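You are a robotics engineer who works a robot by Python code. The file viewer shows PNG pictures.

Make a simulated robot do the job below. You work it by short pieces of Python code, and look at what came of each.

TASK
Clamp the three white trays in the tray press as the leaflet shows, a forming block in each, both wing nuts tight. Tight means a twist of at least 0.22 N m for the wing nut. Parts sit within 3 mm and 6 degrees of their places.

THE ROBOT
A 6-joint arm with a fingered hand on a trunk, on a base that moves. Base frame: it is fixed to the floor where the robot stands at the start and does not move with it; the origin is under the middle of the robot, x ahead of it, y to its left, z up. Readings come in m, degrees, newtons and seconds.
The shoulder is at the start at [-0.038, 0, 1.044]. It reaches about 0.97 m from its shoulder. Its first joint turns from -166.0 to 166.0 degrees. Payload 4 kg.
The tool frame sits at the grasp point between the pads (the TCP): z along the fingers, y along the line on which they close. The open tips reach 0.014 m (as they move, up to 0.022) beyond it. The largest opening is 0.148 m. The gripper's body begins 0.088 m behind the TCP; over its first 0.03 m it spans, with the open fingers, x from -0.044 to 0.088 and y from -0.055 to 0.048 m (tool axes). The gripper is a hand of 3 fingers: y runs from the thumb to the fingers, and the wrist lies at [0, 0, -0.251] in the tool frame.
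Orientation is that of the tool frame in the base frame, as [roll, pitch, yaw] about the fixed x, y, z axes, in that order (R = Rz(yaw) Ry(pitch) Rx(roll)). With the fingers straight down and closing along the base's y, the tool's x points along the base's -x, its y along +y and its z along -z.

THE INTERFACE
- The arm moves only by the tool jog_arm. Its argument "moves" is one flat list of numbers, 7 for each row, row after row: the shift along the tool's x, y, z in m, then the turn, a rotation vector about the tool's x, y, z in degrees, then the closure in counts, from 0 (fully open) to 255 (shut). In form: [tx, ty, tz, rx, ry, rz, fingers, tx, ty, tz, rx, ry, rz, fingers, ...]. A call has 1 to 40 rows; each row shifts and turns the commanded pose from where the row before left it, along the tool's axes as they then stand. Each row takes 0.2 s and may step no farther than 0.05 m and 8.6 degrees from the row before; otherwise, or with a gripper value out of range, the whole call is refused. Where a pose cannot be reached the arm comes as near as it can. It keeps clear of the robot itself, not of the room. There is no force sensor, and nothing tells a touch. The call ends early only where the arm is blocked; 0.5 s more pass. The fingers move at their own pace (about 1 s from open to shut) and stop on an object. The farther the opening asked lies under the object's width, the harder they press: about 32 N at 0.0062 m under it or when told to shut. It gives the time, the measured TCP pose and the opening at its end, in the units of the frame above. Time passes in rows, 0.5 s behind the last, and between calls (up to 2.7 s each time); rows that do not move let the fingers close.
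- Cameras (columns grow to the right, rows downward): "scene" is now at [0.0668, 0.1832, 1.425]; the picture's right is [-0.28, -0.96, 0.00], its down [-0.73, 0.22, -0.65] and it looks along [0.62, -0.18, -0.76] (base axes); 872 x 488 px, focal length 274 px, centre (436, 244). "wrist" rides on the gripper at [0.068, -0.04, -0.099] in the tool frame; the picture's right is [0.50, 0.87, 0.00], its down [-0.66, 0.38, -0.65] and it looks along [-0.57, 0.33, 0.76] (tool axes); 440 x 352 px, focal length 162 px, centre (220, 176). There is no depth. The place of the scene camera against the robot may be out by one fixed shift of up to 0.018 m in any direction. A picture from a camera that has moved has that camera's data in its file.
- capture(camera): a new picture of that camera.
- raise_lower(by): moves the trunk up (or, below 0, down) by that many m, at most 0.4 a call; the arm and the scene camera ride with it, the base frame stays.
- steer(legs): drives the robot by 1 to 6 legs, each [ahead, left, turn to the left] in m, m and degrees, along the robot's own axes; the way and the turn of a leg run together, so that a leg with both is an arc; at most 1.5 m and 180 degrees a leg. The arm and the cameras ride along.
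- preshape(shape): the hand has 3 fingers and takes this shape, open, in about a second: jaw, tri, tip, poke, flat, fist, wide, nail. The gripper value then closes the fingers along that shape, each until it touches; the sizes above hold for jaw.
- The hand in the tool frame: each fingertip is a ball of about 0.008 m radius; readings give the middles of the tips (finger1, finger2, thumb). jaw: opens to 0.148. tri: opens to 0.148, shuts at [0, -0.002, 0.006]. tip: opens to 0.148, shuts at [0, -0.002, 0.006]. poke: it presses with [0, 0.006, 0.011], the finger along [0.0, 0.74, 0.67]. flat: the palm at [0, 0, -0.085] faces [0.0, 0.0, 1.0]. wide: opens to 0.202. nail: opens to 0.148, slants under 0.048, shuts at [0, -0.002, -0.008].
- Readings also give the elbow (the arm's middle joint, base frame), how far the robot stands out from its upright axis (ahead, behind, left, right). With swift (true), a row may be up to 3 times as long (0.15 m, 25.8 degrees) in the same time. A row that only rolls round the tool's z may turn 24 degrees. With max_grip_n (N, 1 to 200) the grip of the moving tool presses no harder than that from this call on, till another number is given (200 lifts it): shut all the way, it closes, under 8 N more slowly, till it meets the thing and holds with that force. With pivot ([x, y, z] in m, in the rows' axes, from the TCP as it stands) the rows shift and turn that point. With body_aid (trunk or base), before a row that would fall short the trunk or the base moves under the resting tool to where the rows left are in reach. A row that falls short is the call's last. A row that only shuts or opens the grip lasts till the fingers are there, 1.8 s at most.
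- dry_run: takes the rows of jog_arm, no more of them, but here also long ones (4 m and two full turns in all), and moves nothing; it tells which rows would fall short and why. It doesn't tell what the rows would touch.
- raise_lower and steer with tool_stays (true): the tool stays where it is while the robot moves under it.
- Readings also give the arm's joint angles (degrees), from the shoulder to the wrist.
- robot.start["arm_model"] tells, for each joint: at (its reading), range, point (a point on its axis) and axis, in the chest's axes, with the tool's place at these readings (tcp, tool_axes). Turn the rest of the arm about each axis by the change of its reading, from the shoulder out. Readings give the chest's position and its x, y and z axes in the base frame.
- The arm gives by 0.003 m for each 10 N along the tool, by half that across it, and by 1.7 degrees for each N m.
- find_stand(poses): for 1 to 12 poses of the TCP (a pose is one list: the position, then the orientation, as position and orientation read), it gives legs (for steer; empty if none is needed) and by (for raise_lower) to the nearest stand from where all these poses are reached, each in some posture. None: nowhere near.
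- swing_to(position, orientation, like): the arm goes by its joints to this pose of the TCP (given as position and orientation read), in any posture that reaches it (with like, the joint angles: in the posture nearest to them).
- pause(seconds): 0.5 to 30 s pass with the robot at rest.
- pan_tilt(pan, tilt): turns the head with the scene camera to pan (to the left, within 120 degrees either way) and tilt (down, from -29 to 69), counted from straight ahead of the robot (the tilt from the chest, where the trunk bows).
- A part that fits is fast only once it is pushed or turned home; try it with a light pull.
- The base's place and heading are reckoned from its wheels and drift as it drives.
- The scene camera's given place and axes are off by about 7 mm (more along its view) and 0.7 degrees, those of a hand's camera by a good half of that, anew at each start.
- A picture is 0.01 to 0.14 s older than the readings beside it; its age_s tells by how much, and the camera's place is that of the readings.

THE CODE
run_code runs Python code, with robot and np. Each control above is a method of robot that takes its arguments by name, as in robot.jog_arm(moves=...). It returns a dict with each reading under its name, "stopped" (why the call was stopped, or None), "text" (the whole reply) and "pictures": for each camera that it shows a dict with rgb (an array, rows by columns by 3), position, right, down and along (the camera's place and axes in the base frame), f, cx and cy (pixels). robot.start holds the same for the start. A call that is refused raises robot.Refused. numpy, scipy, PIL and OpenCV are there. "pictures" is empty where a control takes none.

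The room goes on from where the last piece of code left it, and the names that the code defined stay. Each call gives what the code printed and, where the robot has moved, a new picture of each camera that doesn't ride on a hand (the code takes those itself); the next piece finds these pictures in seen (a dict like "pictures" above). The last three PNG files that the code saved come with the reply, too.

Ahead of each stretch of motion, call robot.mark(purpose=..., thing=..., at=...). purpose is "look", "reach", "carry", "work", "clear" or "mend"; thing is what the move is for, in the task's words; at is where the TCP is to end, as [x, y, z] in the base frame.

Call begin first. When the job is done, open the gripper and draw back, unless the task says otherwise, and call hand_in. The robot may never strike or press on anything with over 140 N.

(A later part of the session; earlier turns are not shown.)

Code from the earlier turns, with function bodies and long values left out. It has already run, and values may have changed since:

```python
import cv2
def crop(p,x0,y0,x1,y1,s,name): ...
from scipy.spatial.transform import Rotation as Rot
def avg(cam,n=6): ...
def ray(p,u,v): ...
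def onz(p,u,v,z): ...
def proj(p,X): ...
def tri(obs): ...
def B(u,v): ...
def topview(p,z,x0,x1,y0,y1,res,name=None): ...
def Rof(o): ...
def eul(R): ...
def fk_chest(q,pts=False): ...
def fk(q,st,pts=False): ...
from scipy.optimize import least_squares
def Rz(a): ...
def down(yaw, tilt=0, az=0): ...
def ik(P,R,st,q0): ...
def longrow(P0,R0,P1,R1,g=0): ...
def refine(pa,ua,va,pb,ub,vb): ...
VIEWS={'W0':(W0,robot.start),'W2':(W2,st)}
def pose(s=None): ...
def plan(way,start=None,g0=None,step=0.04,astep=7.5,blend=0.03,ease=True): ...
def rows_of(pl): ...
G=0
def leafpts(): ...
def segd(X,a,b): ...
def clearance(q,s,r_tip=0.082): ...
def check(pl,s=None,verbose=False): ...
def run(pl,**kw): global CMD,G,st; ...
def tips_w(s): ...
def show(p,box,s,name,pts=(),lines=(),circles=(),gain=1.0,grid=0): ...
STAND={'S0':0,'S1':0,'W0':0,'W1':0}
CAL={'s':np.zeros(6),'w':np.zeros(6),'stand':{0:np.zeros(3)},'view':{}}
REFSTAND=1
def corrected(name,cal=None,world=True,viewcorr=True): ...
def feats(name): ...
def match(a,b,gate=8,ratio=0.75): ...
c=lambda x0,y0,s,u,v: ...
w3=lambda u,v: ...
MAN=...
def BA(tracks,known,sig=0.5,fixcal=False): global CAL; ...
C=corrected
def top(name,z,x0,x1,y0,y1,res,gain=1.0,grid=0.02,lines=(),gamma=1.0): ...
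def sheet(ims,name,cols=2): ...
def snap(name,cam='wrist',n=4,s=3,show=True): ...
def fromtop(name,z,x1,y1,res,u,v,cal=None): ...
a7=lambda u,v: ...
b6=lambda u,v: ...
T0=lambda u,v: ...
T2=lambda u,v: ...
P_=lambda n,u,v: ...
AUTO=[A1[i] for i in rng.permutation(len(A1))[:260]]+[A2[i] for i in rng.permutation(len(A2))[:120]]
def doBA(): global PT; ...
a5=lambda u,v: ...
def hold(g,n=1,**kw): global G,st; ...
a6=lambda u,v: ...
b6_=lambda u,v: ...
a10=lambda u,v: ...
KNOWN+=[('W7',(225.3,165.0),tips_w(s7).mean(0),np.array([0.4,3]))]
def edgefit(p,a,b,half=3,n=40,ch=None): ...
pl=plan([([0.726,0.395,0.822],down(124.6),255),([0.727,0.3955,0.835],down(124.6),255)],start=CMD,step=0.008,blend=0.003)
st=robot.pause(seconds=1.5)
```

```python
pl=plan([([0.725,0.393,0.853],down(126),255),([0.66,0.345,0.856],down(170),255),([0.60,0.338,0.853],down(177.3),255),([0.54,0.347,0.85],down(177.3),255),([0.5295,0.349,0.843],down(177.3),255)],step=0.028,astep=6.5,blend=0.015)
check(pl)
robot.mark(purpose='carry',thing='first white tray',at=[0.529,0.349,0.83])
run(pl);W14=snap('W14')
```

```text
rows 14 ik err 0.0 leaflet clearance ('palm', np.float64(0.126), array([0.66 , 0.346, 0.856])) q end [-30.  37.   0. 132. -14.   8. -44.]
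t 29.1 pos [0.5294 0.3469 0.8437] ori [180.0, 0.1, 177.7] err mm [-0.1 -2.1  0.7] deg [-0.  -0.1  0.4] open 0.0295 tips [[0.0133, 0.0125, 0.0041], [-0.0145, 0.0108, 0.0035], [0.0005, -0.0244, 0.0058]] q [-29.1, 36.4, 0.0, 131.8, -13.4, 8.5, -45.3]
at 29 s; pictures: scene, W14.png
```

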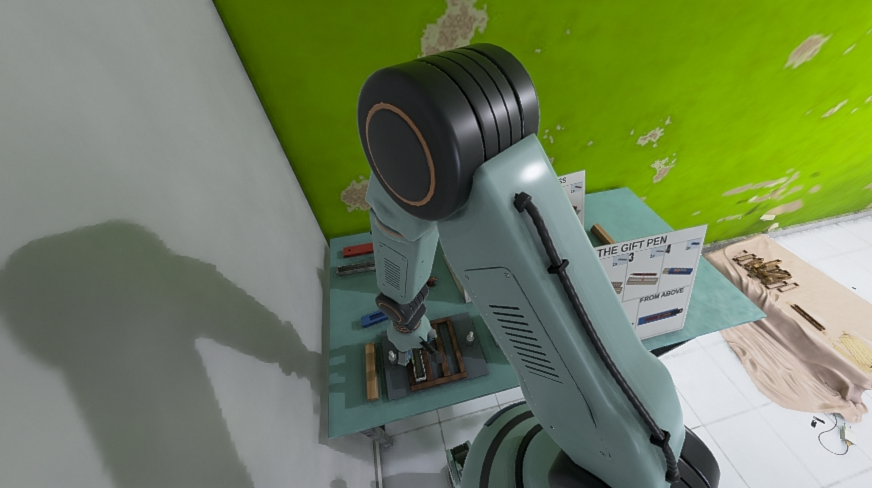

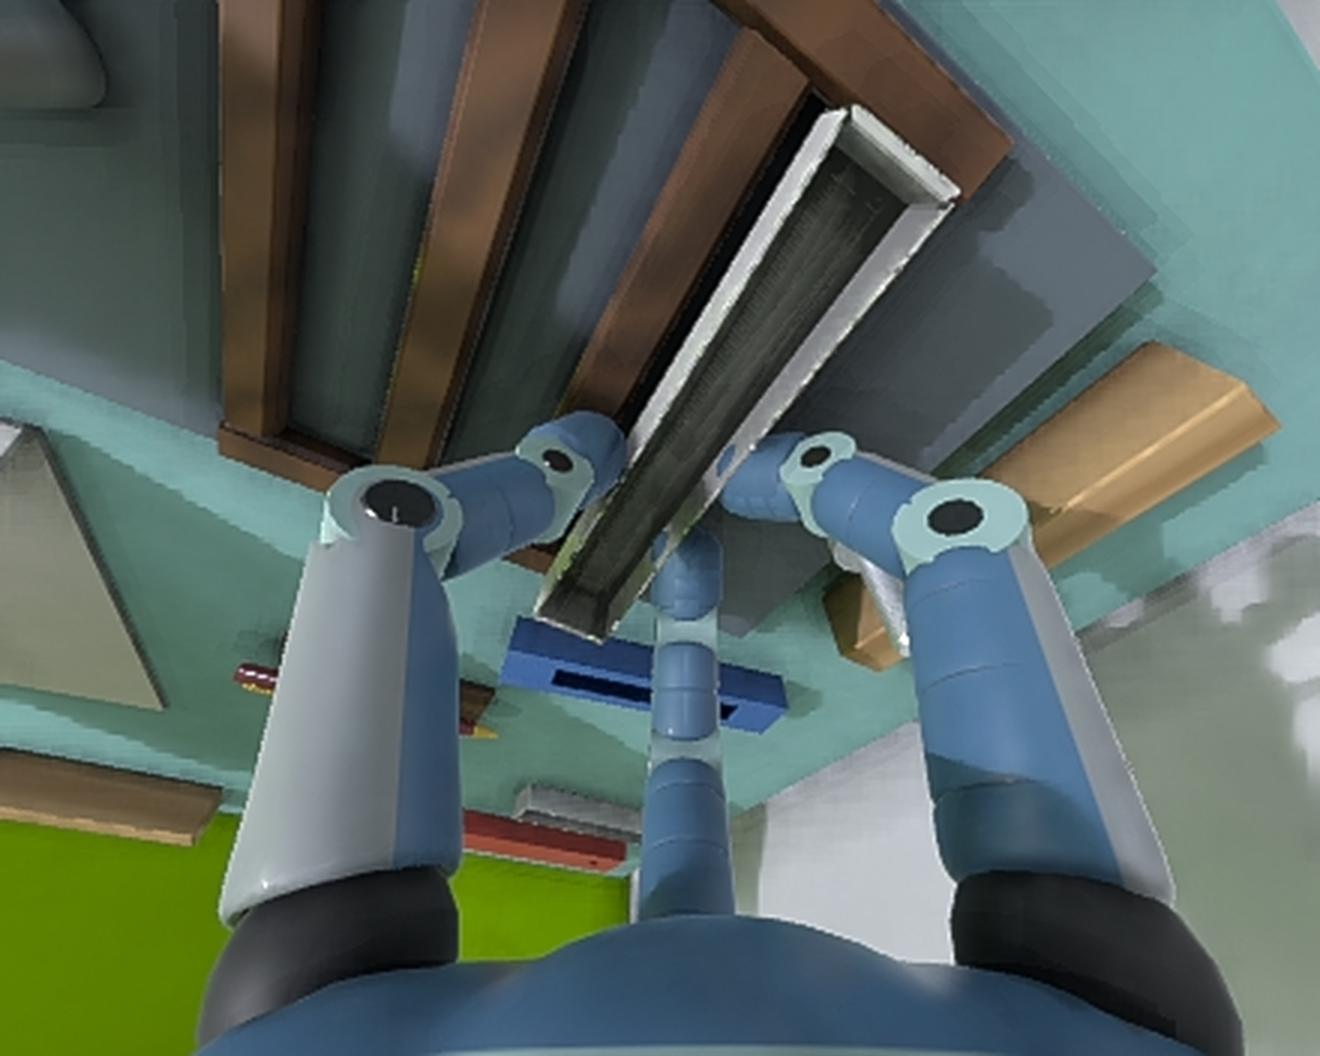

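```python
show(C('W14'),(220,0,400,130),8,'a14.png',gain=1.5,grid=10)
show(C('W14'),(60,120,260,230),7,'b14.png',gain=1.5,grid=10)
S14=snap('S14','scene',show=False)
show(C('S14'),(375,310,495,410),10,'c14.png',gain=1.6,grid=10)
```

```text
at 29 s; pictures: a14.png, b14.png, c14.png
```

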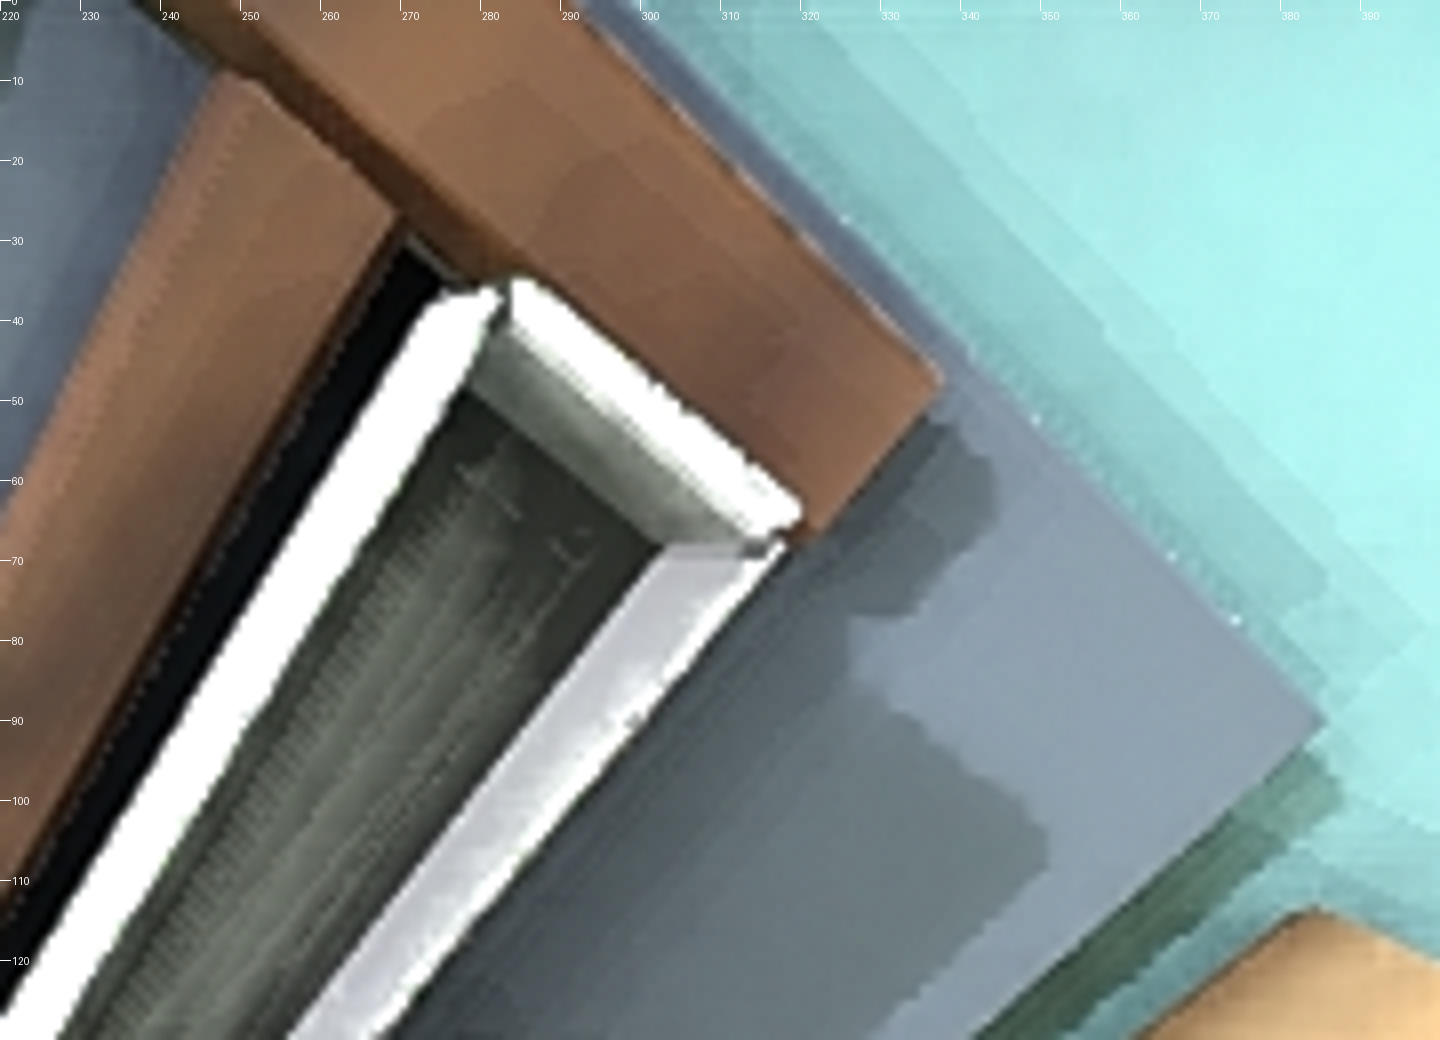

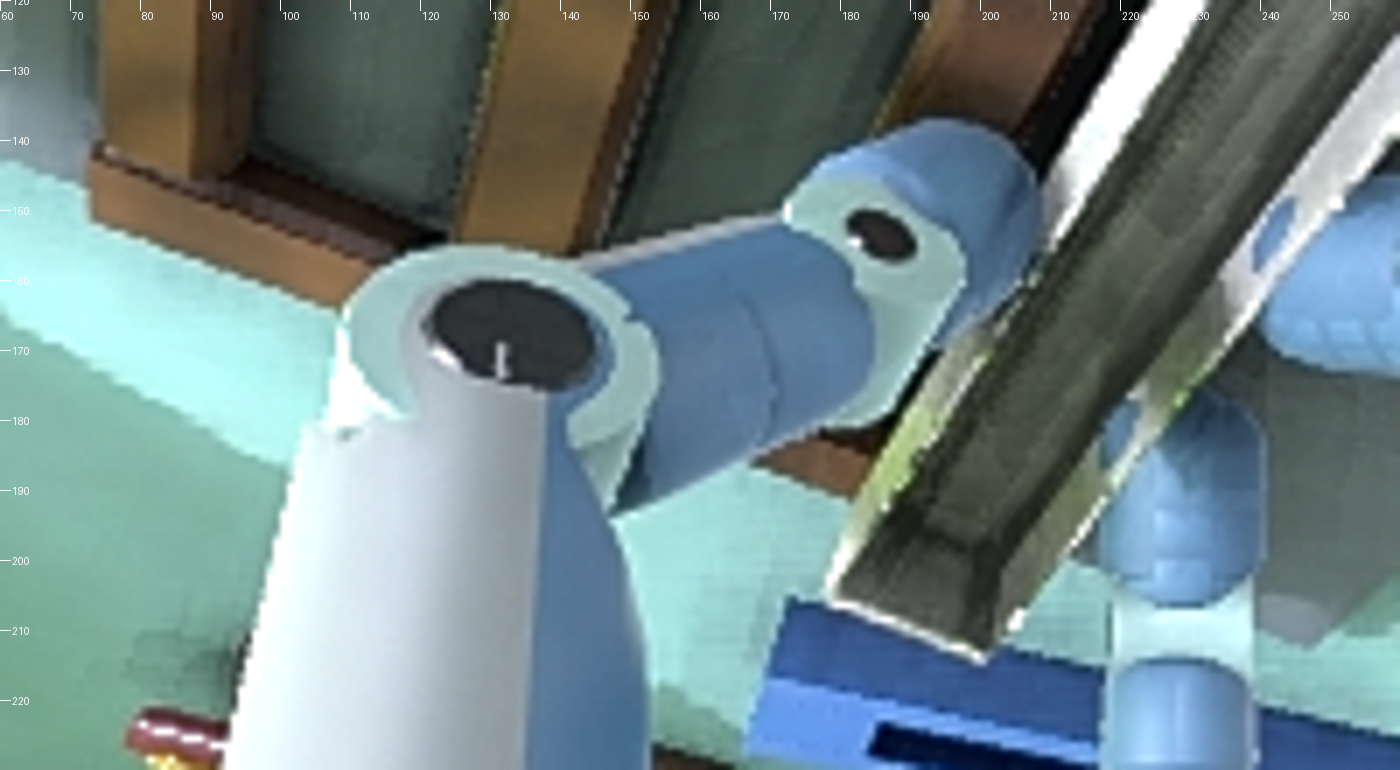

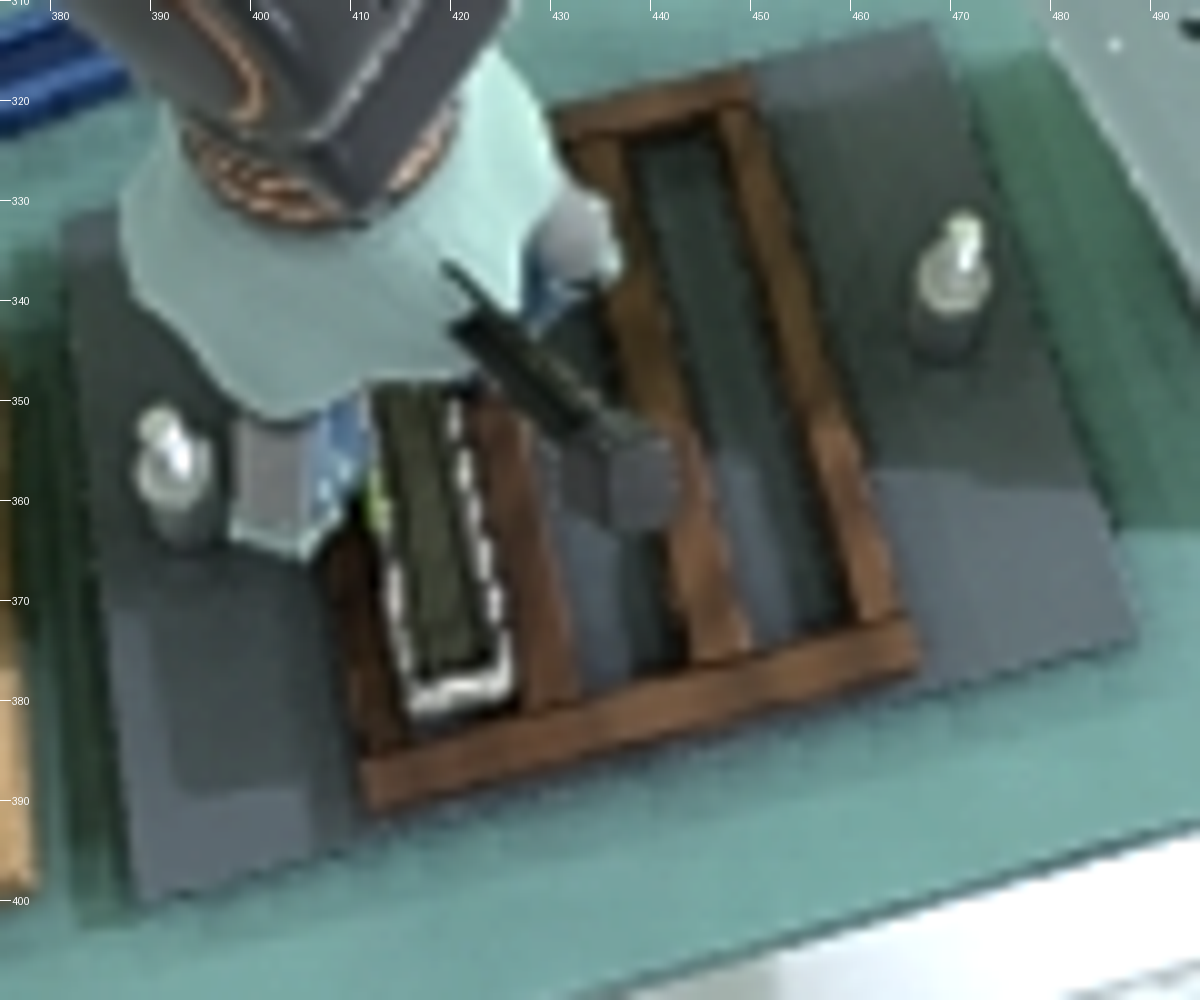

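```python
def BA(tracks,known,extra=None):
    global CAL
    vs=sorted({v for t,_ in tracks for v in t});sts=sorted({STAND[v] for v in vs}-{REFSTAND})
    X0=np.array([tri([(corrected(v),*uv) for v,uv in t.items()])[0] for t,_ in tracks])
    x0=np.r_[CAL['s'],CAL['w'],np.ravel([CAL['stand'].get(k,np.zeros(3)) for k in sts]),np.ravel([CAL['view'].get(v,np.zeros(6)) for v in vs]),X0.ravel()]
    n1=12+3*len(sts);n2=n1+6*len(vs)
    ob={v:(np.array([i for i,(t,_) in enumerate(tracks) if v in t]),np.array([t[v] for t,_ in tracks if v in t]),np.array([s for t,s in tracks if v in t])) for v in vs}
    def unpack(x): return {'s':x[:6],'w':x[6:12],'stand':{k:x[12+3*i:15+3*i] for i,k in enumerate(sts)},'view':{v:x[n1+6*i:n1+6*i+6] for i,v in enumerate(vs)}}
    pri=np.r_[[.015]*3,[.012]*3,[.005]*3,[.007]*3,[.01,.01,.02]*len(sts),([.0006]*3+[.002]*3)*len(vs)]
    nm=len(MAN)
    def fe(x): return extra(dict(zip(MAN,x[n2:].reshape(-1,3)))) if extra else np.zeros(0)
    def f(x):
        cal=unpack(x);X=x[n2:].reshape(-1,3);r=[]
        for v in vs:
            i,uv,s=ob[v];e=(proj(corrected(v,cal),X[i])-uv)/s[:,None];n=np.linalg.norm(e,axis=1,keepdims=True)+1e-9
            r.append((e*np.sqrt(4*np.log1p(n**2/4))/n).ravel())
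        for v,uv,P,s in known:r.append((proj(corrected(v,cal,False,False),P)-uv)/s)
        r.append(x[:n2]/pri);r.append(fe(x));return np.concatenate(r)
    x=x0.copy();lam=1e-3;r=f(x);ne=len(fe(x))
    pid=np.concatenate([np.repeat(ob[v][0],2) for v in vs])
    for it in range(30):
        Jm=np.zeros((len(r),len(x)))
        for j in range(n2):
            d=np.zeros(len(x));d[j]=1e-6;Jm[:,j]=(f(x+d)-r)/1e-6
        for k in range(3):
            d=np.zeros(len(x));d[n2+k::3]=1e-6;Jm[np.arange(len(pid)),n2+3*pid+k]=((f(x+d)-r)/1e-6)[:len(pid)]
        if ne:
            for j in range(n2,n2+3*nm):
                d=np.zeros(len(x));d[j]=1e-6;Jm[-ne:,j]=(fe(x+d)-r[-ne:])/1e-6
        H=Jm.T@Jm;g=Jm.T@r
        for _ in range(8):
            dx=-np.linalg.solve(H+lam*np.diag(np.diag(H))+1e-6*np.eye(len(x)),g);r2=f(x+dx)
            if r2@r2<r@r: lam/=10;break
            lam*=10
        else: break
        done=r@r-r2@r2<5e-2;x+=dx;r=r2
        if done:break
    CAL=unpack(x);sd=np.sqrt(np.diag(np.linalg.inv(H+1e-6*np.eye(len(x)))))
    print('cost',round(r@r),len(r)-len(x));print('scene',CAL['s'],sd[:6]);print('wrist',CAL['w'],sd[6:12]);print(CAL['stand'])
    return x[n2:].reshape(-1,3)
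SAMEZ=[['plateFR','plateFL','plateBL','plateBR'],['frameBL','frameBR','frameFL','frameFR'],['barholeR','barholeL','barLnear','barLfar'],['tabBL','tabFL','barbot']]
def extra(P):
    r=[]
    for g in SAMEZ:
        z=np.array([P[k][2] for k in g]);r+=list((z-z.mean())/0.0002)
    for n in ('plate','frame'):
        a,b,c_,d=[P[n+k][:2] for k in ('FL','FR','BR','BL')]
        r+=list((a+c_-b-d)/0.0003);r.append((np.linalg.norm(a-c_)-np.linalg.norm(b-d))/0.0003)
    r+=list((sum(P['plate'+k][:2] for k in ('FL','FR','BR','BL'))-sum(P['frame'+k][:2] for k in ('FL','FR','BR','BL')))/4/0.0003)
    return np.array(r)
def doBA(show_=()):
    X=BA([(t,0.4) for t in MAN.values()]+[(t,0.7) for t in AUTO],KNOWN,extra)
    global PT;PT=dict(zip(MAN,X))
    for k,x in PT.items():
        if any(k.startswith(s) for s in show_):print(k,x,{v:np.round(np.abs(proj(C(v),x)-uv).max(),1).item() for v,uv in MAN[k].items()})
a8=lambda u,v:c(220,0,8,u,v);b7=lambda u,v:c(60,120,7,u,v);c10=lambda u,v:c(375,310,10,u,v)
MAN['plateFL'].update(W14=a8(1325,718),S14=c10(140,906));MAN['frameFL'].update(W14=a8(944,382),S14=c10(366,815));MAN['frameFL'].pop('S2')
MAN['frameBR'].update(W14=b7(90,217),S14=c10(752,68));MAN['plateBL']['W14']=b7(1308,648);MAN['st1']['W14']=w3(164,710)
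MAN['frameFR']=dict(S14=c10(922,666),S0=P_('S0',661,513));MAN['plateFR']['S14']=c10(1141,636);MAN['plateBR']['S14']=c10(932,24)
MAN['blk1']['W14']=w3(1281,426);MAN['blk1'].pop('S0');MAN['barholeL']['W14']=w3(598,862)
MAN['D1n']=dict(W7=b6_(393,298),W14=a8(398,212));MAN['D1m']=dict(W7=b6_(294,221),W14=a8(246,80))
MAN['blk1b']=dict(W7=b6_(1045,720),W14=a8(1313,905));SAMEZ[3].append('blk1b')
doBA(('plate','frame','D1','blk','tab','bar','A','B'));print(CAL['view']['W14'],CAL['view']['W7'])
```

```text
cost 1000 624
scene [-0.0002  0.0117  0.0065 -0.0076 -0.0054  0.0021] [0.0015 0.0014 0.0009 0.0019 0.0019 0.0015]
wrist [-0.0049  0.0009  0.0046  0.0005 -0.0045  0.0071] [0.0003 0.0003 0.0006 0.0013 0.0016 0.0015]
{0: array([ 0.002 ,  0.0045, -0.0013])}
tabFL [0.4024 0.5709 0.7986] {'S1': 0.2, 'W2': 0.2}
plateFR [0.4242 0.1812 0.8088] {'S0': 0.3, 'S1': 0.4, 'S2': 0.5, 'W1': 0.9, 'W2': 0.4, 'S14': 0.3}
barholeR [0.9027 0.2773 0.8155] {'S0': 0.1, 'S2': 0.3, 'W4': 0.2, 'W5': 0.1}
barLnear [0.8961 0.4975 0.8155] {'S0': 0.3, 'S2': 0.1, 'W4': 0.1}
barLfar [0.9316 0.4958 0.8155] {'S0': 0.2, 'S2': 0.2, 'W4': 0.2, 'W5': 0.3}
plateBL [0.6053 0.4206 0.8089] {'S0': 0.5, 'S1': 0.1, 'S2': 0.2, 'W4': 0.6, 'W7': 0.3, 'W14': 0.1}
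plateBR [0.5928 0.1728 0.8088] {'S0': 0.3, 'S1': 0.1, 'S2': 0.0, 'W4': 0.4, 'W5': 0.7, 'W7': 0.0, 'S14': 0.1}
frameBL [0.598  0.3648 0.8177] {'S0': 0.1, 'S1': 0.1, 'S2': 0.3, 'W4': 0.2, 'W7': 0.1}
frameBR [0.5912 0.2293 0.8178] {'S0': 0.3, 'S1': 0.2, 'S2': 0.1, 'W4': 0.5, 'W7': 0.1, 'W14': 0.2, 'S14': 0.5}
A1 [0.7667 0.4958 0.8157] {'W4': 0.5, 'W5': 0.2}
A2 [0.7916 0.4961 0.8125] {'W4': 0.1, 'W5': 0.1}
A3 [0.7889 0.3615 0.8133] {'W4': 0.2, 'W5': 0.1}
A4 [0.7639 0.3662 0.8176] {'W4': 0.2, 'W5': 0.1}
B1 [0.8318 0.5226 0.8154] {'W4': 0.6, 'W5': 0.1, 'W6': 0.1}
B3 [0.8446 0.3877 0.8149] {'W4': 0.3, 'W5': 0.0, 'W6': 0.2}
B4 [0.8188 0.3924 0.8185] {'W4': 0.3, 'W5': 0.2}
Bbot [0.8283 0.5223 0.8044] {'W4': 0.8, 'W5': 0.4, 'W6': 0.1}
barbot [0.899  0.498  0.7985] {'W4': 0.3, 'W5': 0.4, 'W6': 0.1}
tabBL [1.0005 0.5417 0.7986] {'W4': 0.2, 'S2': 0.3, 'S0': 0.4, 'S1': 0.8}
plateFL [0.4367 0.4292 0.8089] {'W7': 0.1, 'S2': 0.4, 'S0': 1.5, 'S1': 1.1, 'W14': 0.1, 'S14': 0.1}
frameFL [0.4383 0.3727 0.8177] {'W7': 0.1, 'W14': 0.1, 'S14': 0.4}
barholeL [0.9133 0.4772 0.8155] {'W7': 0.1, 'W6': 0.1, 'S7': 0.1, 'S0': 1.7, 'S2': 1.4, 'W14': 1.4}
blk1 [0.4478 0.4744 0.8303] {'W7': 0.1, 'S2': 0.2, 'W14': 0.1}
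frameFR [0.4316 0.2373 0.8178] {'S14': 0.1, 'S0': 1.7}
D1n [0.4487 0.332  0.8135] {'W7': 0.1, 'W14': 0.1}
D1m [0.4481 0.3188 0.8129] {'W7': 0.1, 'W14': 0.1}
blk1b [0.4455 0.4566 0.7985] {'W7': 0.1, 'W14': 0.1}
[-0.     -0.0012 -0.0002 -0.0019 -0.0011 -0.0017] [ 0.0004 -0.0006 -0.0003 -0.0006 -0.0001 -0.0021]
at 29 s; pictures: none, as the robot has not moved
```

```python
def pressframe():
    Q=np.array([PT['plate'+k] for k in ('FL','FR','BR','BL')]);F=np.array([PT['frame'+k] for k in ('FL','FR','BR','BL')])
    cc=(Q.mean(0)+F.mean(0))/2;d=(Q[0]+Q[3]-Q[1]-Q[2])+(F[0]+F[3]-F[1]-F[2]);e=(Q[2]+Q[3]-Q[0]-Q[1])+(F[2]+F[3]-F[0]-F[1])
    a=(np.degrees(np.arctan2(-d[0],d[1]))+np.degrees(np.arctan2(e[1],e[0])))/2
    return np.array([cc[0],cc[1],0]),a
PC,PA=pressframe();print(PC,PA)
def toP(X): return (np.asarray(X)-PC)@Rz(PA)
def fromP(X): return np.asarray(X)@Rz(PA).T+PC
TL,TW,TH=0.1327,0.0236,0.0165
def fitpose(obs,P0,R0,prior=None,lines=(),sig=0.4):
    """obs: (view, model point, uv); lines: (view, a, b, uv) uv lies on the image of a-b"""
    cams={v:C(v) for v in {o[0] for o in obs}|{o[0] for o in lines}}
    def f(x):
        R=R0@Rot.from_rotvec(x[3:]).as_matrix();P=P0+x[:3];r=[]
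        for v,m,uv in obs:r+=list((proj(cams[v],P+R@np.array(m))-uv)/sig)
        for v,a,b,uv in lines:
            A,B_=proj(cams[v],P+R@np.array(a)),proj(cams[v],P+R@np.array(b));t=(B_-A)/np.linalg.norm(B_-A);r.append(((uv[0]-A[0])*t[1]-(uv[1]-A[1])*t[0])/sig)
        r+=list(x[3:]/0.06)
        if prior:r+=list(prior(P,R))
        return np.array(r)
    s=least_squares(f,np.zeros(6),x_scale=[.001]*3+[.01]*3);sd=np.sqrt(np.diag(np.linalg.inv(s.jac.T@s.jac)))
    print('fit rms',np.sqrt(np.mean(s.fun**2)).round(2),'sd mm',(sd[:3]*1000).round(2),'deg',np.degrees(sd[3:]).round(2))
    return P0+s.x[:3],R0@Rot.from_rotvec(s.x[3:]).as_matrix()
def boxl(P,R,L,W,H):
    t=[P+R@np.array([a*L/2,b*W/2,0]) for a,b in ((1,1),(1,-1),(-1,-1),(-1,1),(1,1))];b=[x-R[:,2]*H for x in t]
    return [t,b]+[[t[i],b[i]] for i in range(4)]
def pressl():
    o=[]
    for k in (-1,0,1):
        o.append([fromP([a*0.0692,k*0.042+b*0.015,0.8178]) for a,b in ((1,1),(1,-1),(-1,-1),(-1,1),(1,1))])
    o.append([PT['frame'+k] for k in ('FL','FR','BR','BL','FL')]);o.append([PT['plate'+k] for k in ('FL','FR','BR','BL','FL')])
    return o
l,w=TL/2,TW/2
# model x: press x (far +), y: left
lines=[('W14',(-l,w,0),(l,w,0),a8(787,548)),('W14',(-l,w,0),(l,w,0),a8(382,1038)),('W14',(-l,w,0),(l,w,0),b7(1015,632)),
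('W14',(-l,-w+.0008,0),(l,-w+.0008,0),a8(502,303)),('W14',(-l,-w+.0008,0),(l,-w+.0008,0),a8(57,1038)),('W14',(-l,-w+.0008,0),(l,-w+.0008,0),b7(842,588)),
('W14',(-l,-w,-TH),(l,-w,-TH),a8(425,305)),('W14',(-l,-w,-TH),(l,-w,-TH),a8(5,1003)),
('W14',(-l,-w,0),(-l,w,0),a8(528,279)),('W14',(-l,-w,0),(-l,w,0),a8(800,506)),('W14',(l,-w,0),(l,w,0),b7(835,607)),('W14',(l,-w,0),(l,w,0),b7(980,664)),
('S14',(-l,-w,0),(-l,w,0),c10(460,690)),('S14',(-l,w-.0004,0),(l,w-.0004,0),c10(390,600)),('S14',(-l,-w+.0004,0),(l,-w+.0004,0),c10(482,570))]
Pt,Rt=fitpose([],fromP([0,0.042,0.845]),Rz(PA),lines=lines)
print('tray in press',toP(Pt),eul(Rz(-PA)@Rt));P,R=pose();print('in tool',R.T@(Pt-P))
show(C('W14'),(60,0,400,230),4,'a.png',lines=boxl(Pt,Rt,TL,TW,TH)+pressl(),gain=1.3)
```

```text
[0.5148 0.301  0.    ] -2.8683186913782945
fit rms 1.33 sd mm [0.16 0.17 0.36] deg [0.65 0.41 0.17]
tray in press [0.0011 0.0414 0.8459] [ 1.6505 -2.1532  0.2253]
in tool [ 0.0112 -0.005  -0.0022]
at 29 s; pictures: a.png
```

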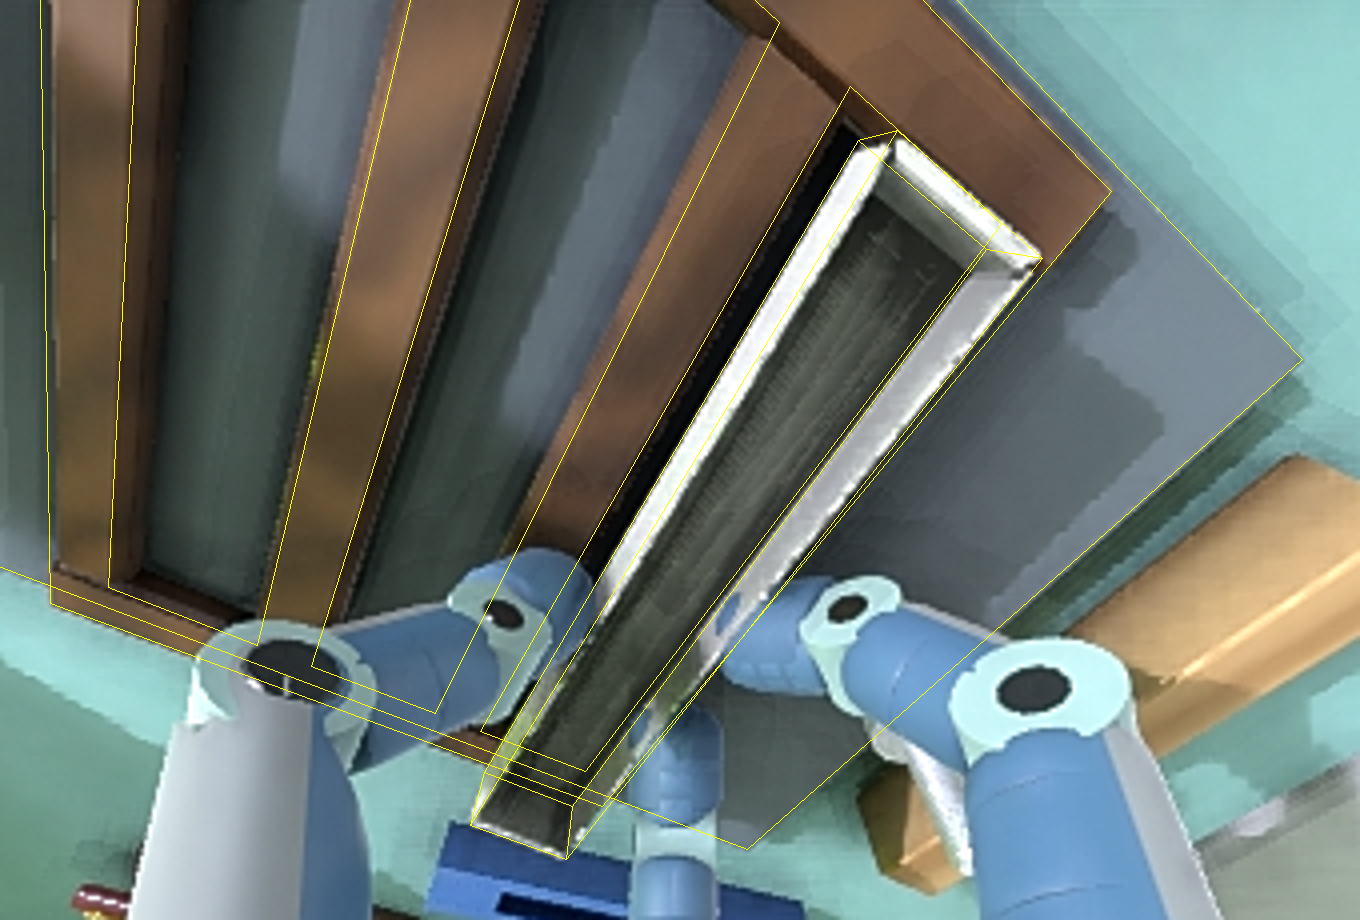

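```python
def nudge(dP,rv=(0,0,0),about=None,g=None,step=0.01,**kw):
    P,R=pose();Q=Rot.from_rotvec(np.radians(rv)).as_matrix();ab=P if about is None else np.array(about)
    P1=ab+Q@(P-ab)+np.array(dP)
    pl=plan([(P1,Q@R,G if g is None else g)],step=step,astep=4)
    run(pl,**kw)
nudge(Rz(PA)@[-0.001,0.0005,-0.0112],Rz(PA)@[0,1.6,-0.2],about=Pt,step=0.006)
W15=snap('W15',show=False)
P,R=pose();P14,R14=pose(VIEWS['W14'][1]);Pt2=P+R@(R14.T@(Pt-P14));Rt2=R@R14.T@Rt
CAL['view']['W15']=CAL['view']['W14'].copy()
print(toP(Pt2),eul(Rz(-PA)@Rt2))
show(C('W15'),(60,0,400,230),4,'a15.png',lines=pressl(),gain=1.3)
```

```text
t 30.1 pos [0.5301 0.3469 0.8333] ori [-179.8, -1.3, 177.3] err mm [ 1.7 -0.5  1.1] deg [-0.22 -0.19 -0.19] open 0.0294 tips [[0.0128, 0.0113, 0.0043], [-0.0145, 0.0108, 0.0035], [0.0004, -0.023, 0.006]] q [-28.8, 38.4, 0.0, 130.4, -8.8, 9.1, -49.7]
[0.0018 0.0416 0.8358] [ 1.4422 -0.7544 -0.1674]
at 30 s; pictures: scene, a15.png
```

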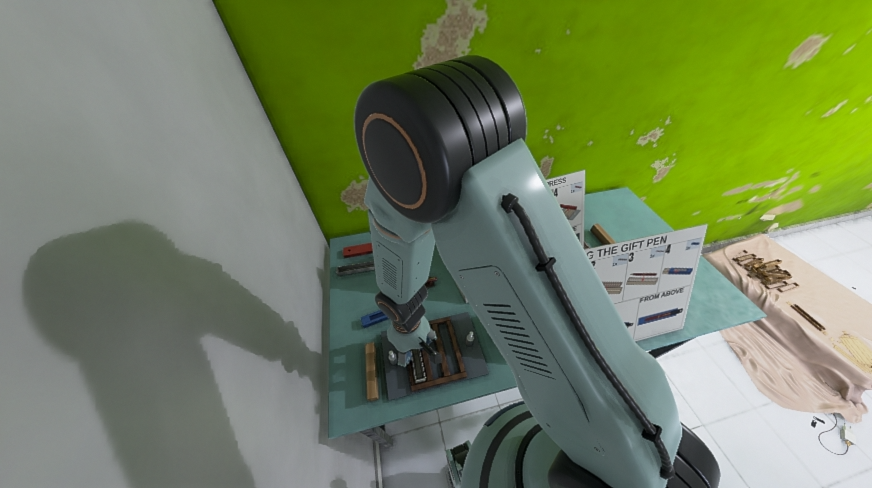

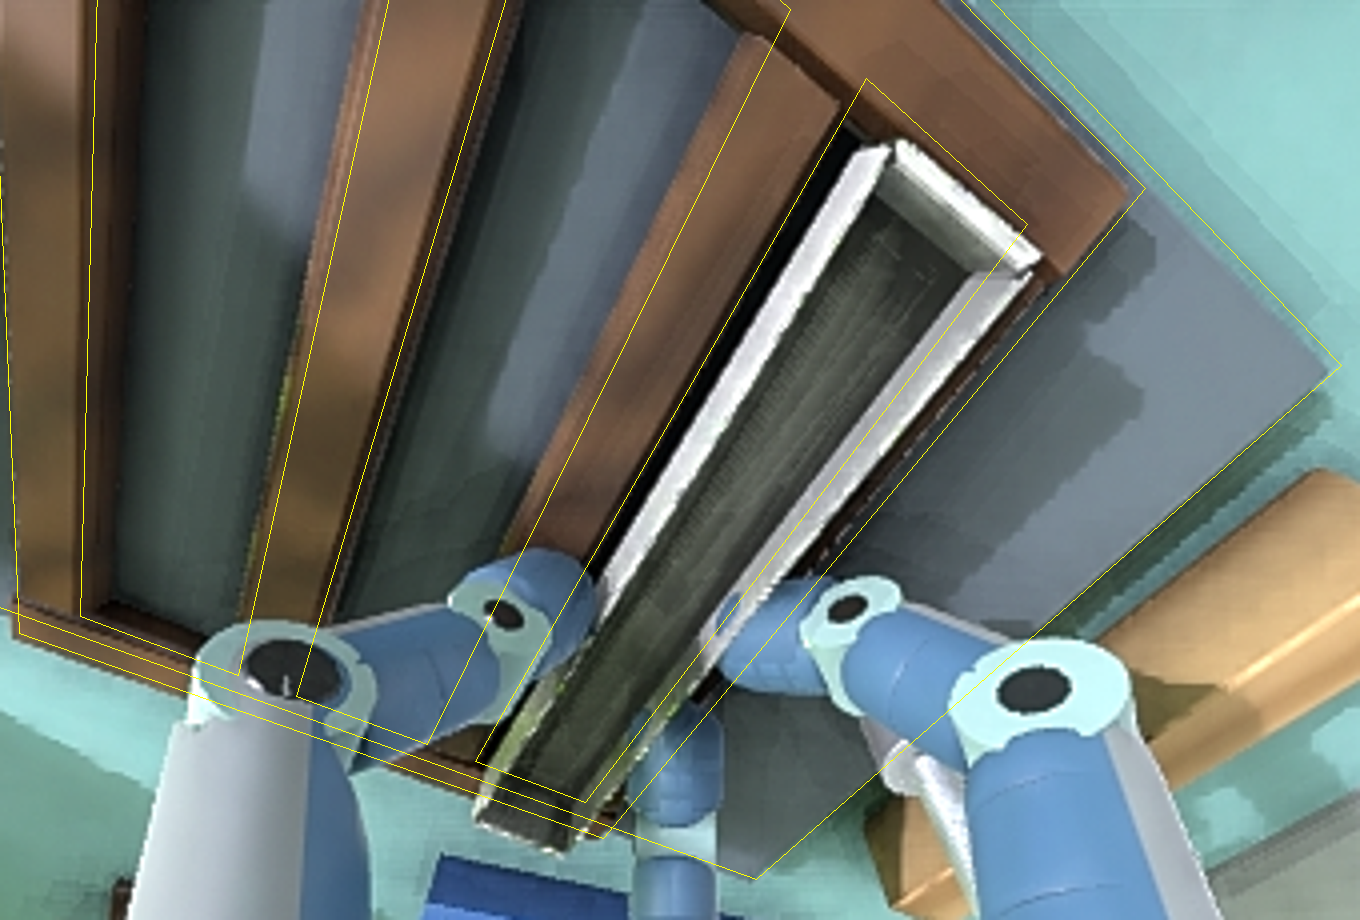

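```python
def handmask(name,extra=()):
    p=corrected(name,None,False,False);s=VIEWS[name][1];P,R=pose(s);m=np.zeros(p['rgb'].shape[:2],np.uint8)
    def cap(a,b,r):
        for t in np.linspace(0,1,14):
            X=a*(1-t)+b*t;z=(X-p['position'])@p['along']
            if z>0.015:
                uv=proj(p,X);k=np.linalg.norm(X-p['position'])/z
                cv2.circle(m,(int(uv[0]),int(uv[1])),int(r*p['f']/z*k**.5)+2,1,-1)
    for t,d in zip(s['fingertips'],([.866,.5],[-.866,.5],[0,-1])):
        r=np.hypot(t[0],t[1]);rk=0.040+0.36*r;T=lambda rr,z:P+R@np.array([d[0]*rr,d[1]*rr,z])
        cap(P+R@np.array(t),T(rk,-0.036),0.0135);cap(T(rk,-0.036),T(0.038,-0.09),0.014)
    if name[0]=='W':m[290:]=1
    for poly in extra: cv2.fillConvexPoly(m,cv2.convexHull(np.round(proj(C(name),np.array(poly))).astype(np.int32)),1)
    return cv2.dilate(m,np.ones((5,5),np.uint8))
def edgeobs(p,segs,mask,half,spacing=3,minc=10):
    g=p['rgb'].astype(np.float32);H,W=g.shape[:2];out=[];o=np.arange(-half-.5,half+.51,0.1)
    for si,(a,b) in enumerate(segs):
        n=int(np.linalg.norm(b-a)/0.0005);X=a+(b-a)*np.linspace(0.02,0.98,n)[:,None];last=None
        for x in X:
            if (x-p['position'])@p['along']<0.02: continue
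            uv=proj(p,x)
            if not(half+2<uv[0]<W-half-2 and half+2<uv[1]<H-half-2) or (mask is not None and mask[int(uv[1]),int(uv[0])]):continue
            if last is not None and np.linalg.norm(uv-last)<spacing:continue
            last=uv;t=proj(p,x+(b-a)*1e-3)-uv;t/=np.linalg.norm(t);nn=np.array([-t[1],t[0]])
            pts=(uv+o[:,None,None]*nn+np.array([-1.5,-.5,.5,1.5])[None,:,None]*t-0.5).astype(np.float32)
            v=cv2.remap(g,pts[...,0],pts[...,1],cv2.INTER_CUBIC).mean(1);d=np.linalg.norm(v[10:]-v[:-10],axis=1)
            k=np.argmax(d*np.exp(-0.5*(o[5:-5]/half)**2))
            while 0<k<len(d)-1 and max(d[k-1],d[k+1])>d[k]:k+=1 if d[k+1]>d[k-1] else -1
            if 0<k<len(d)-1 and d[k]>minc: out.append((x,nn,uv+o[5+k]*nn,si))
    return out
def press_segs():
    S=[]
    for n in ('plate','frame'):
        Q=[PT[n+k] for k in ('FL','FR','BR','BL')];S+=[(Q[i],Q[(i+1)%4]) for i in range(4)]
    return S
def localize(name,extra=(),pts=(),segs=None,halves=(4,2.5,1.5,1.5)):
    CAL['view'].setdefault(name,np.zeros(6));segs=segs or press_segs()
    def solve(ob):
        def f(x):
            CAL['view'][name]=x;p=C(name);r=[]
            if ob:
                e=np.einsum('ij,ij->i',proj(p,np.array([o[0] for o in ob]))-np.array([o[2] for o in ob]),np.array([o[1] for o in ob]))
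                r+=list(np.sign(e)*np.sqrt(np.log1p((e/0.5)**2))*0.5)
            for X,uv in pts:r+=list((proj(p,X)-uv)/0.5)
            return np.r_[r,x[:3]/0.001,x[3:]/0.003]
        s=least_squares(f,CAL['view'][name].copy(),x_scale=[.001]*3+[.003]*3);CAL['view'][name]=s.x;return s
    if pts: solve([])
    for h in halves:
        ob=edgeobs(C(name),segs,handmask(name,extra),h);s=solve(ob)
    sd=np.sqrt(np.diag(np.linalg.inv(s.jac.T@s.jac)))
    e=np.einsum('ij,ij->i',proj(C(name),np.array([o[0] for o in ob]))-np.array([o[2] for o in ob]),np.array([o[1] for o in ob]))
    print(name,'corr mm',(s.x[:3]*1000).round(1),'deg',np.degrees(s.x[3:]).round(2),'n',np.bincount([o[3] for o in ob]),'med',np.median(np.abs(e)).round(2),'sd',(sd[:3]*1000).round(2))
def truepose(name):
    P,R=pose(VIEWS[name][1]);a=corrected(name,None,False,False);b=C(name)
    A=np.stack([a['right'],a['down'],a['along']],1);Bm=np.stack([b['right'],b['down'],b['along']],1);Q=Bm@A.T
    return b['position']+Q@(P-a['position']),Q@R
def hull(P,R,L,W,H): return [P+R@np.array([a*L/2,b*W/2,z]) for a in(-1,1) for b in(-1,1) for z in(0,-H)]
localize('W14',[hull(Pt,Rt,TL,TW,TH)])
f4=lambda u,v:c(60,0,4,u,v)
localize('W15',[hull(Pt2,Rt2,TL,TW,TH)],pts=[(PT['frameFL'],f4(1129,191)),(PT['plateFL'],f4(1328,372)),(PT['frameBR'],f4(15,636))])
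Pt,Rt=fitpose([],Pt,Rt,lines=lines);P14,R14=truepose('W14');P,R=truepose('W15')
Pt2=P+R@(R14.T@(Pt-P14));Rt2=R@R14.T@Rt
print(toP(Pt),toP(Pt2),eul(Rz(-PA)@Rt2),P)
show(C('W15'),(60,0,400,230),4,'a15.png',lines=pressl()+boxl(Pt2,Rt2,TL,TW,TH),gain=1.3)
```

```text
W14 corr mm [ 0.2 -2.2  0. ] deg [-0.09  0.11 -0.21] n [35  0 21 30 18 41 11  5] med 0.2 sd [0.35 0.4  0.17]
W15 corr mm [-0.5 -0.6  0.5] deg [-0.16  0.35 -0.19] n [35  0 20 32 17 44 13 11] med 0.31 sd [0.3  0.32 0.14]
fit rms 1.49 sd mm [0.17 0.17 0.36] deg [0.65 0.42 0.17]
[0.0011 0.0405 0.8458] [0.0006 0.042  0.836 ] [ 1.3666 -0.54   -0.3291] [0.5291 0.3458 0.8334]
at 30 s; pictures: a15.png
```

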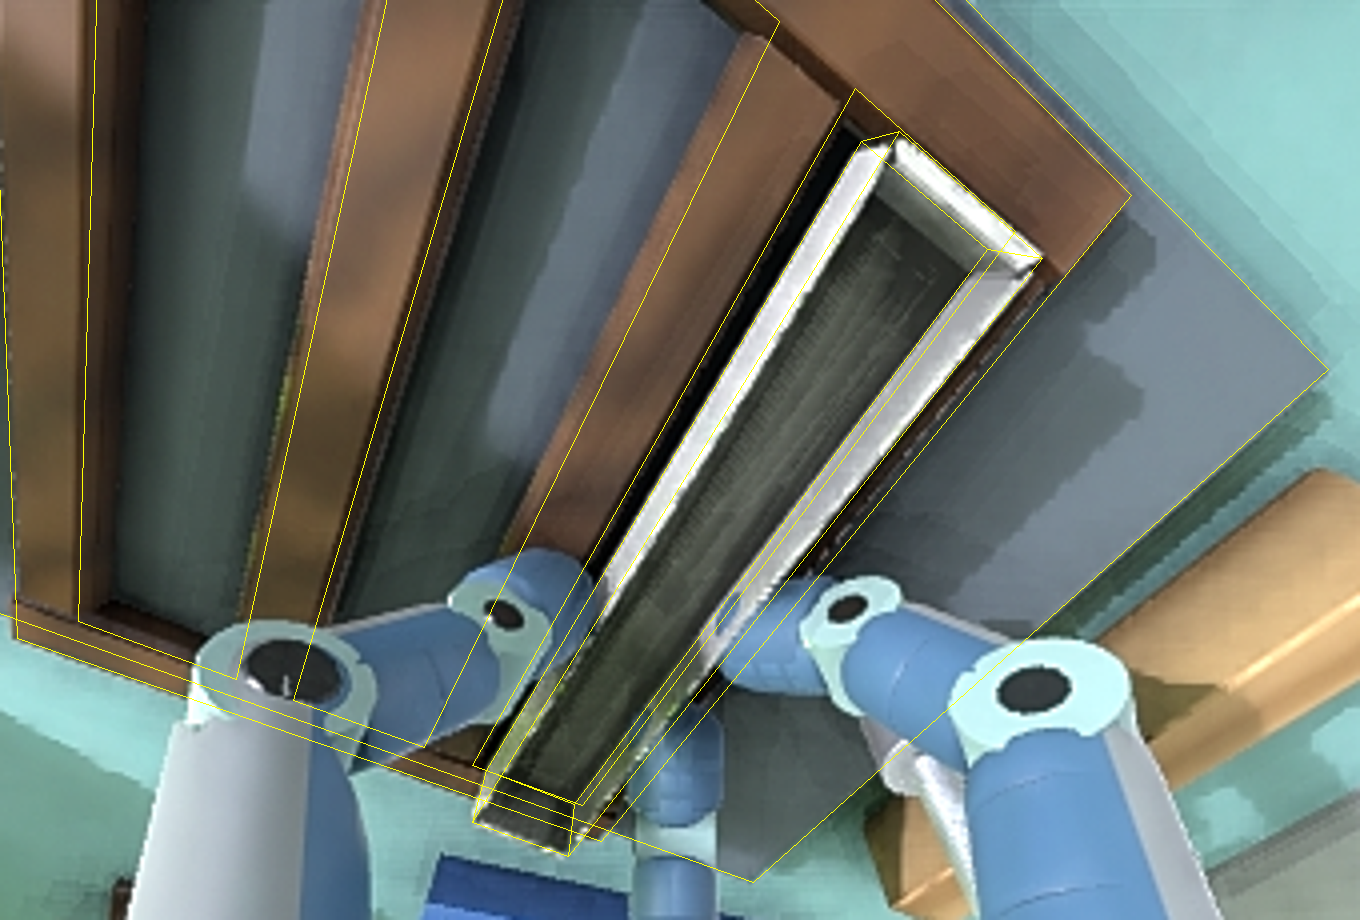

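```python
nudge(Rz(PA)@[-0.0004,0,-0.003])
robot.mark(purpose='clear',thing='first white tray',at=[0.529,0.346,0.86])
hold(178,2)
W16=snap('W16',show=False)
show(C('W16'),(60,0,400,230),4,'a16.png',gain=1.3)
```

```text
t 30.7 pos [0.5295 0.3476 0.8333] ori [-179.6, -1.2, 177.2] err mm [-0.2  0.7  3. ] deg [-0.2  -0.09 -0.1 ] open 0.0305 tips [[0.0128, 0.0113, 0.0043], [-0.0143, 0.0125, 0.0043], [0.0002, -0.0231, 0.0048]] q [-28.9, 38.5, 0.0, 130.2, -10.2, 9.2, -48.1]
t 32.2 stopped None pos [0.5294, 0.3463, 0.8312] [-179.7, -1.1, 177.2] open 0.0433 tips [[0.0186, 0.0116, 0.0029], [-0.0204, 0.0125, 0.0042], [-0.0005, -0.0314, 0.0067]]
at 33 s; pictures: scene, a16.png
```

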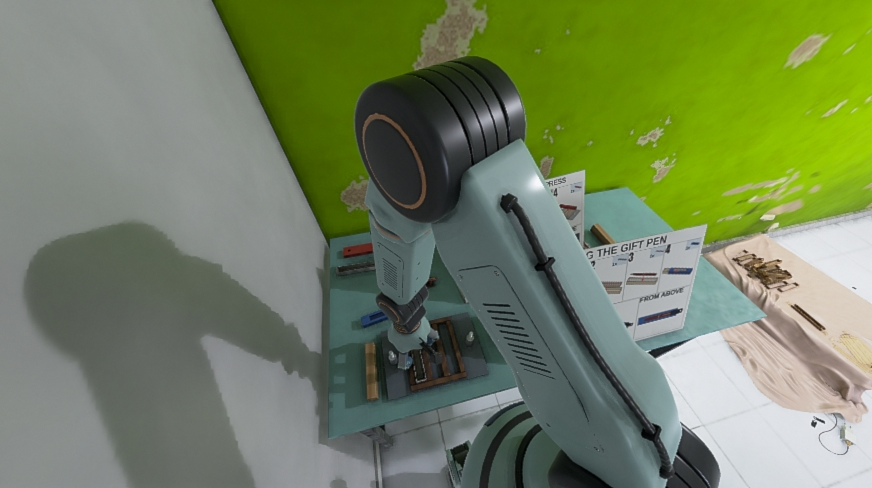

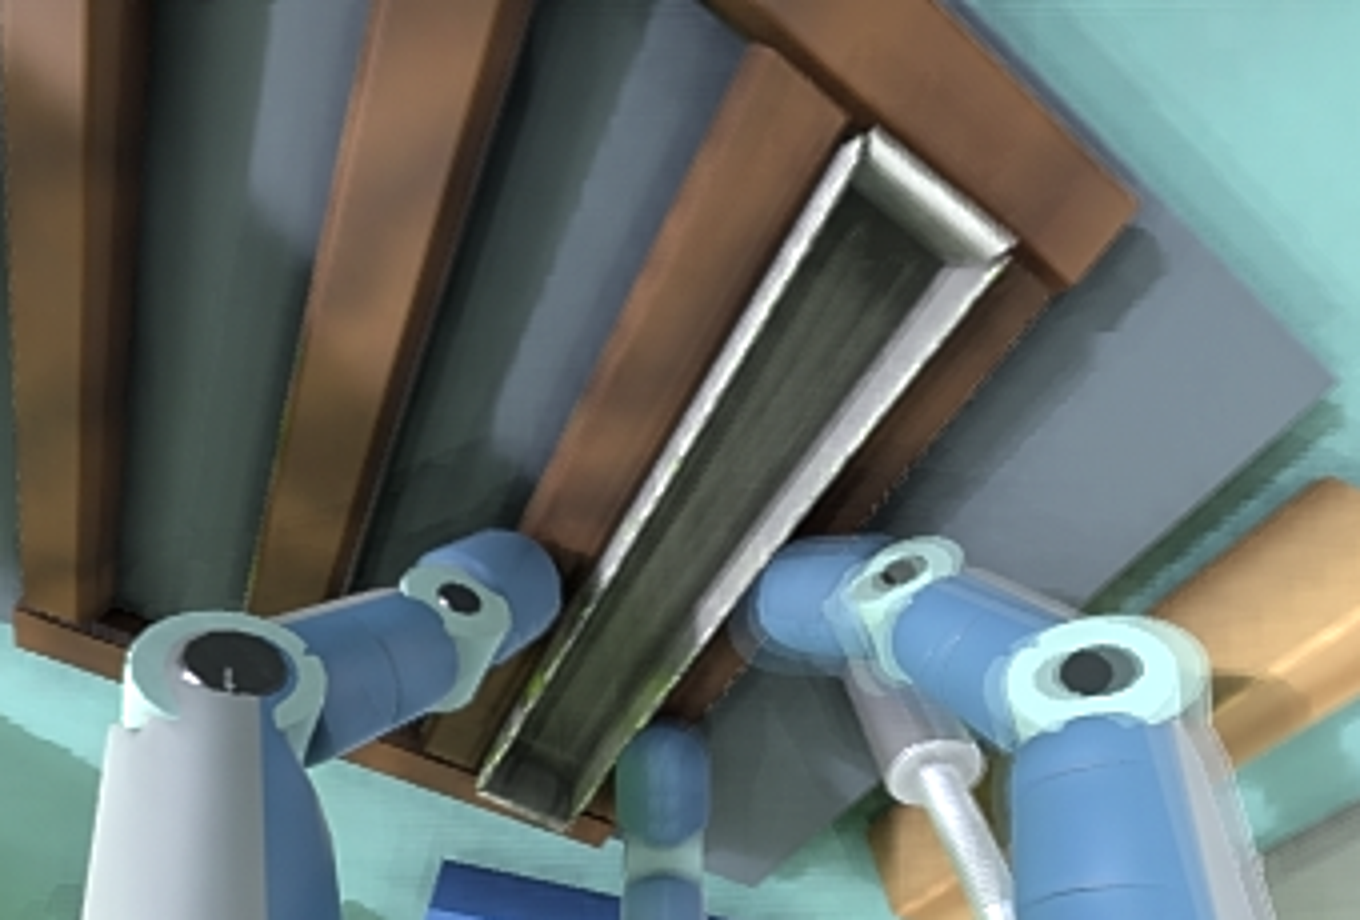

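```python
W16=snap('W16',show=False)
Pt=fromP([0,0.042,0.8088+TH]);Rt=Rz(PA)
localize('W16',[hull(Pt,Rt,TL,TW,TH)],pts=[(PT['frameFL'],f4(1141,208)),(PT['plateFL'],f4(1338,381)),(PT['frameBR'],f4(13,645))])
show(C('W16'),(160,20,340,240),6,'a16.png',gain=1.3,lines=boxl(Pt,Rt,TL,TW,TH)[:1],grid=10)
```

```text
W16 corr mm [-0.1 -1.7 -0.4] deg [-0.2   0.35 -0.11] n [37  0 23 32 19 45 21 23] med 0.29 sd [0.29 0.31 0.14]
at 33 s; pictures: a16.png
```

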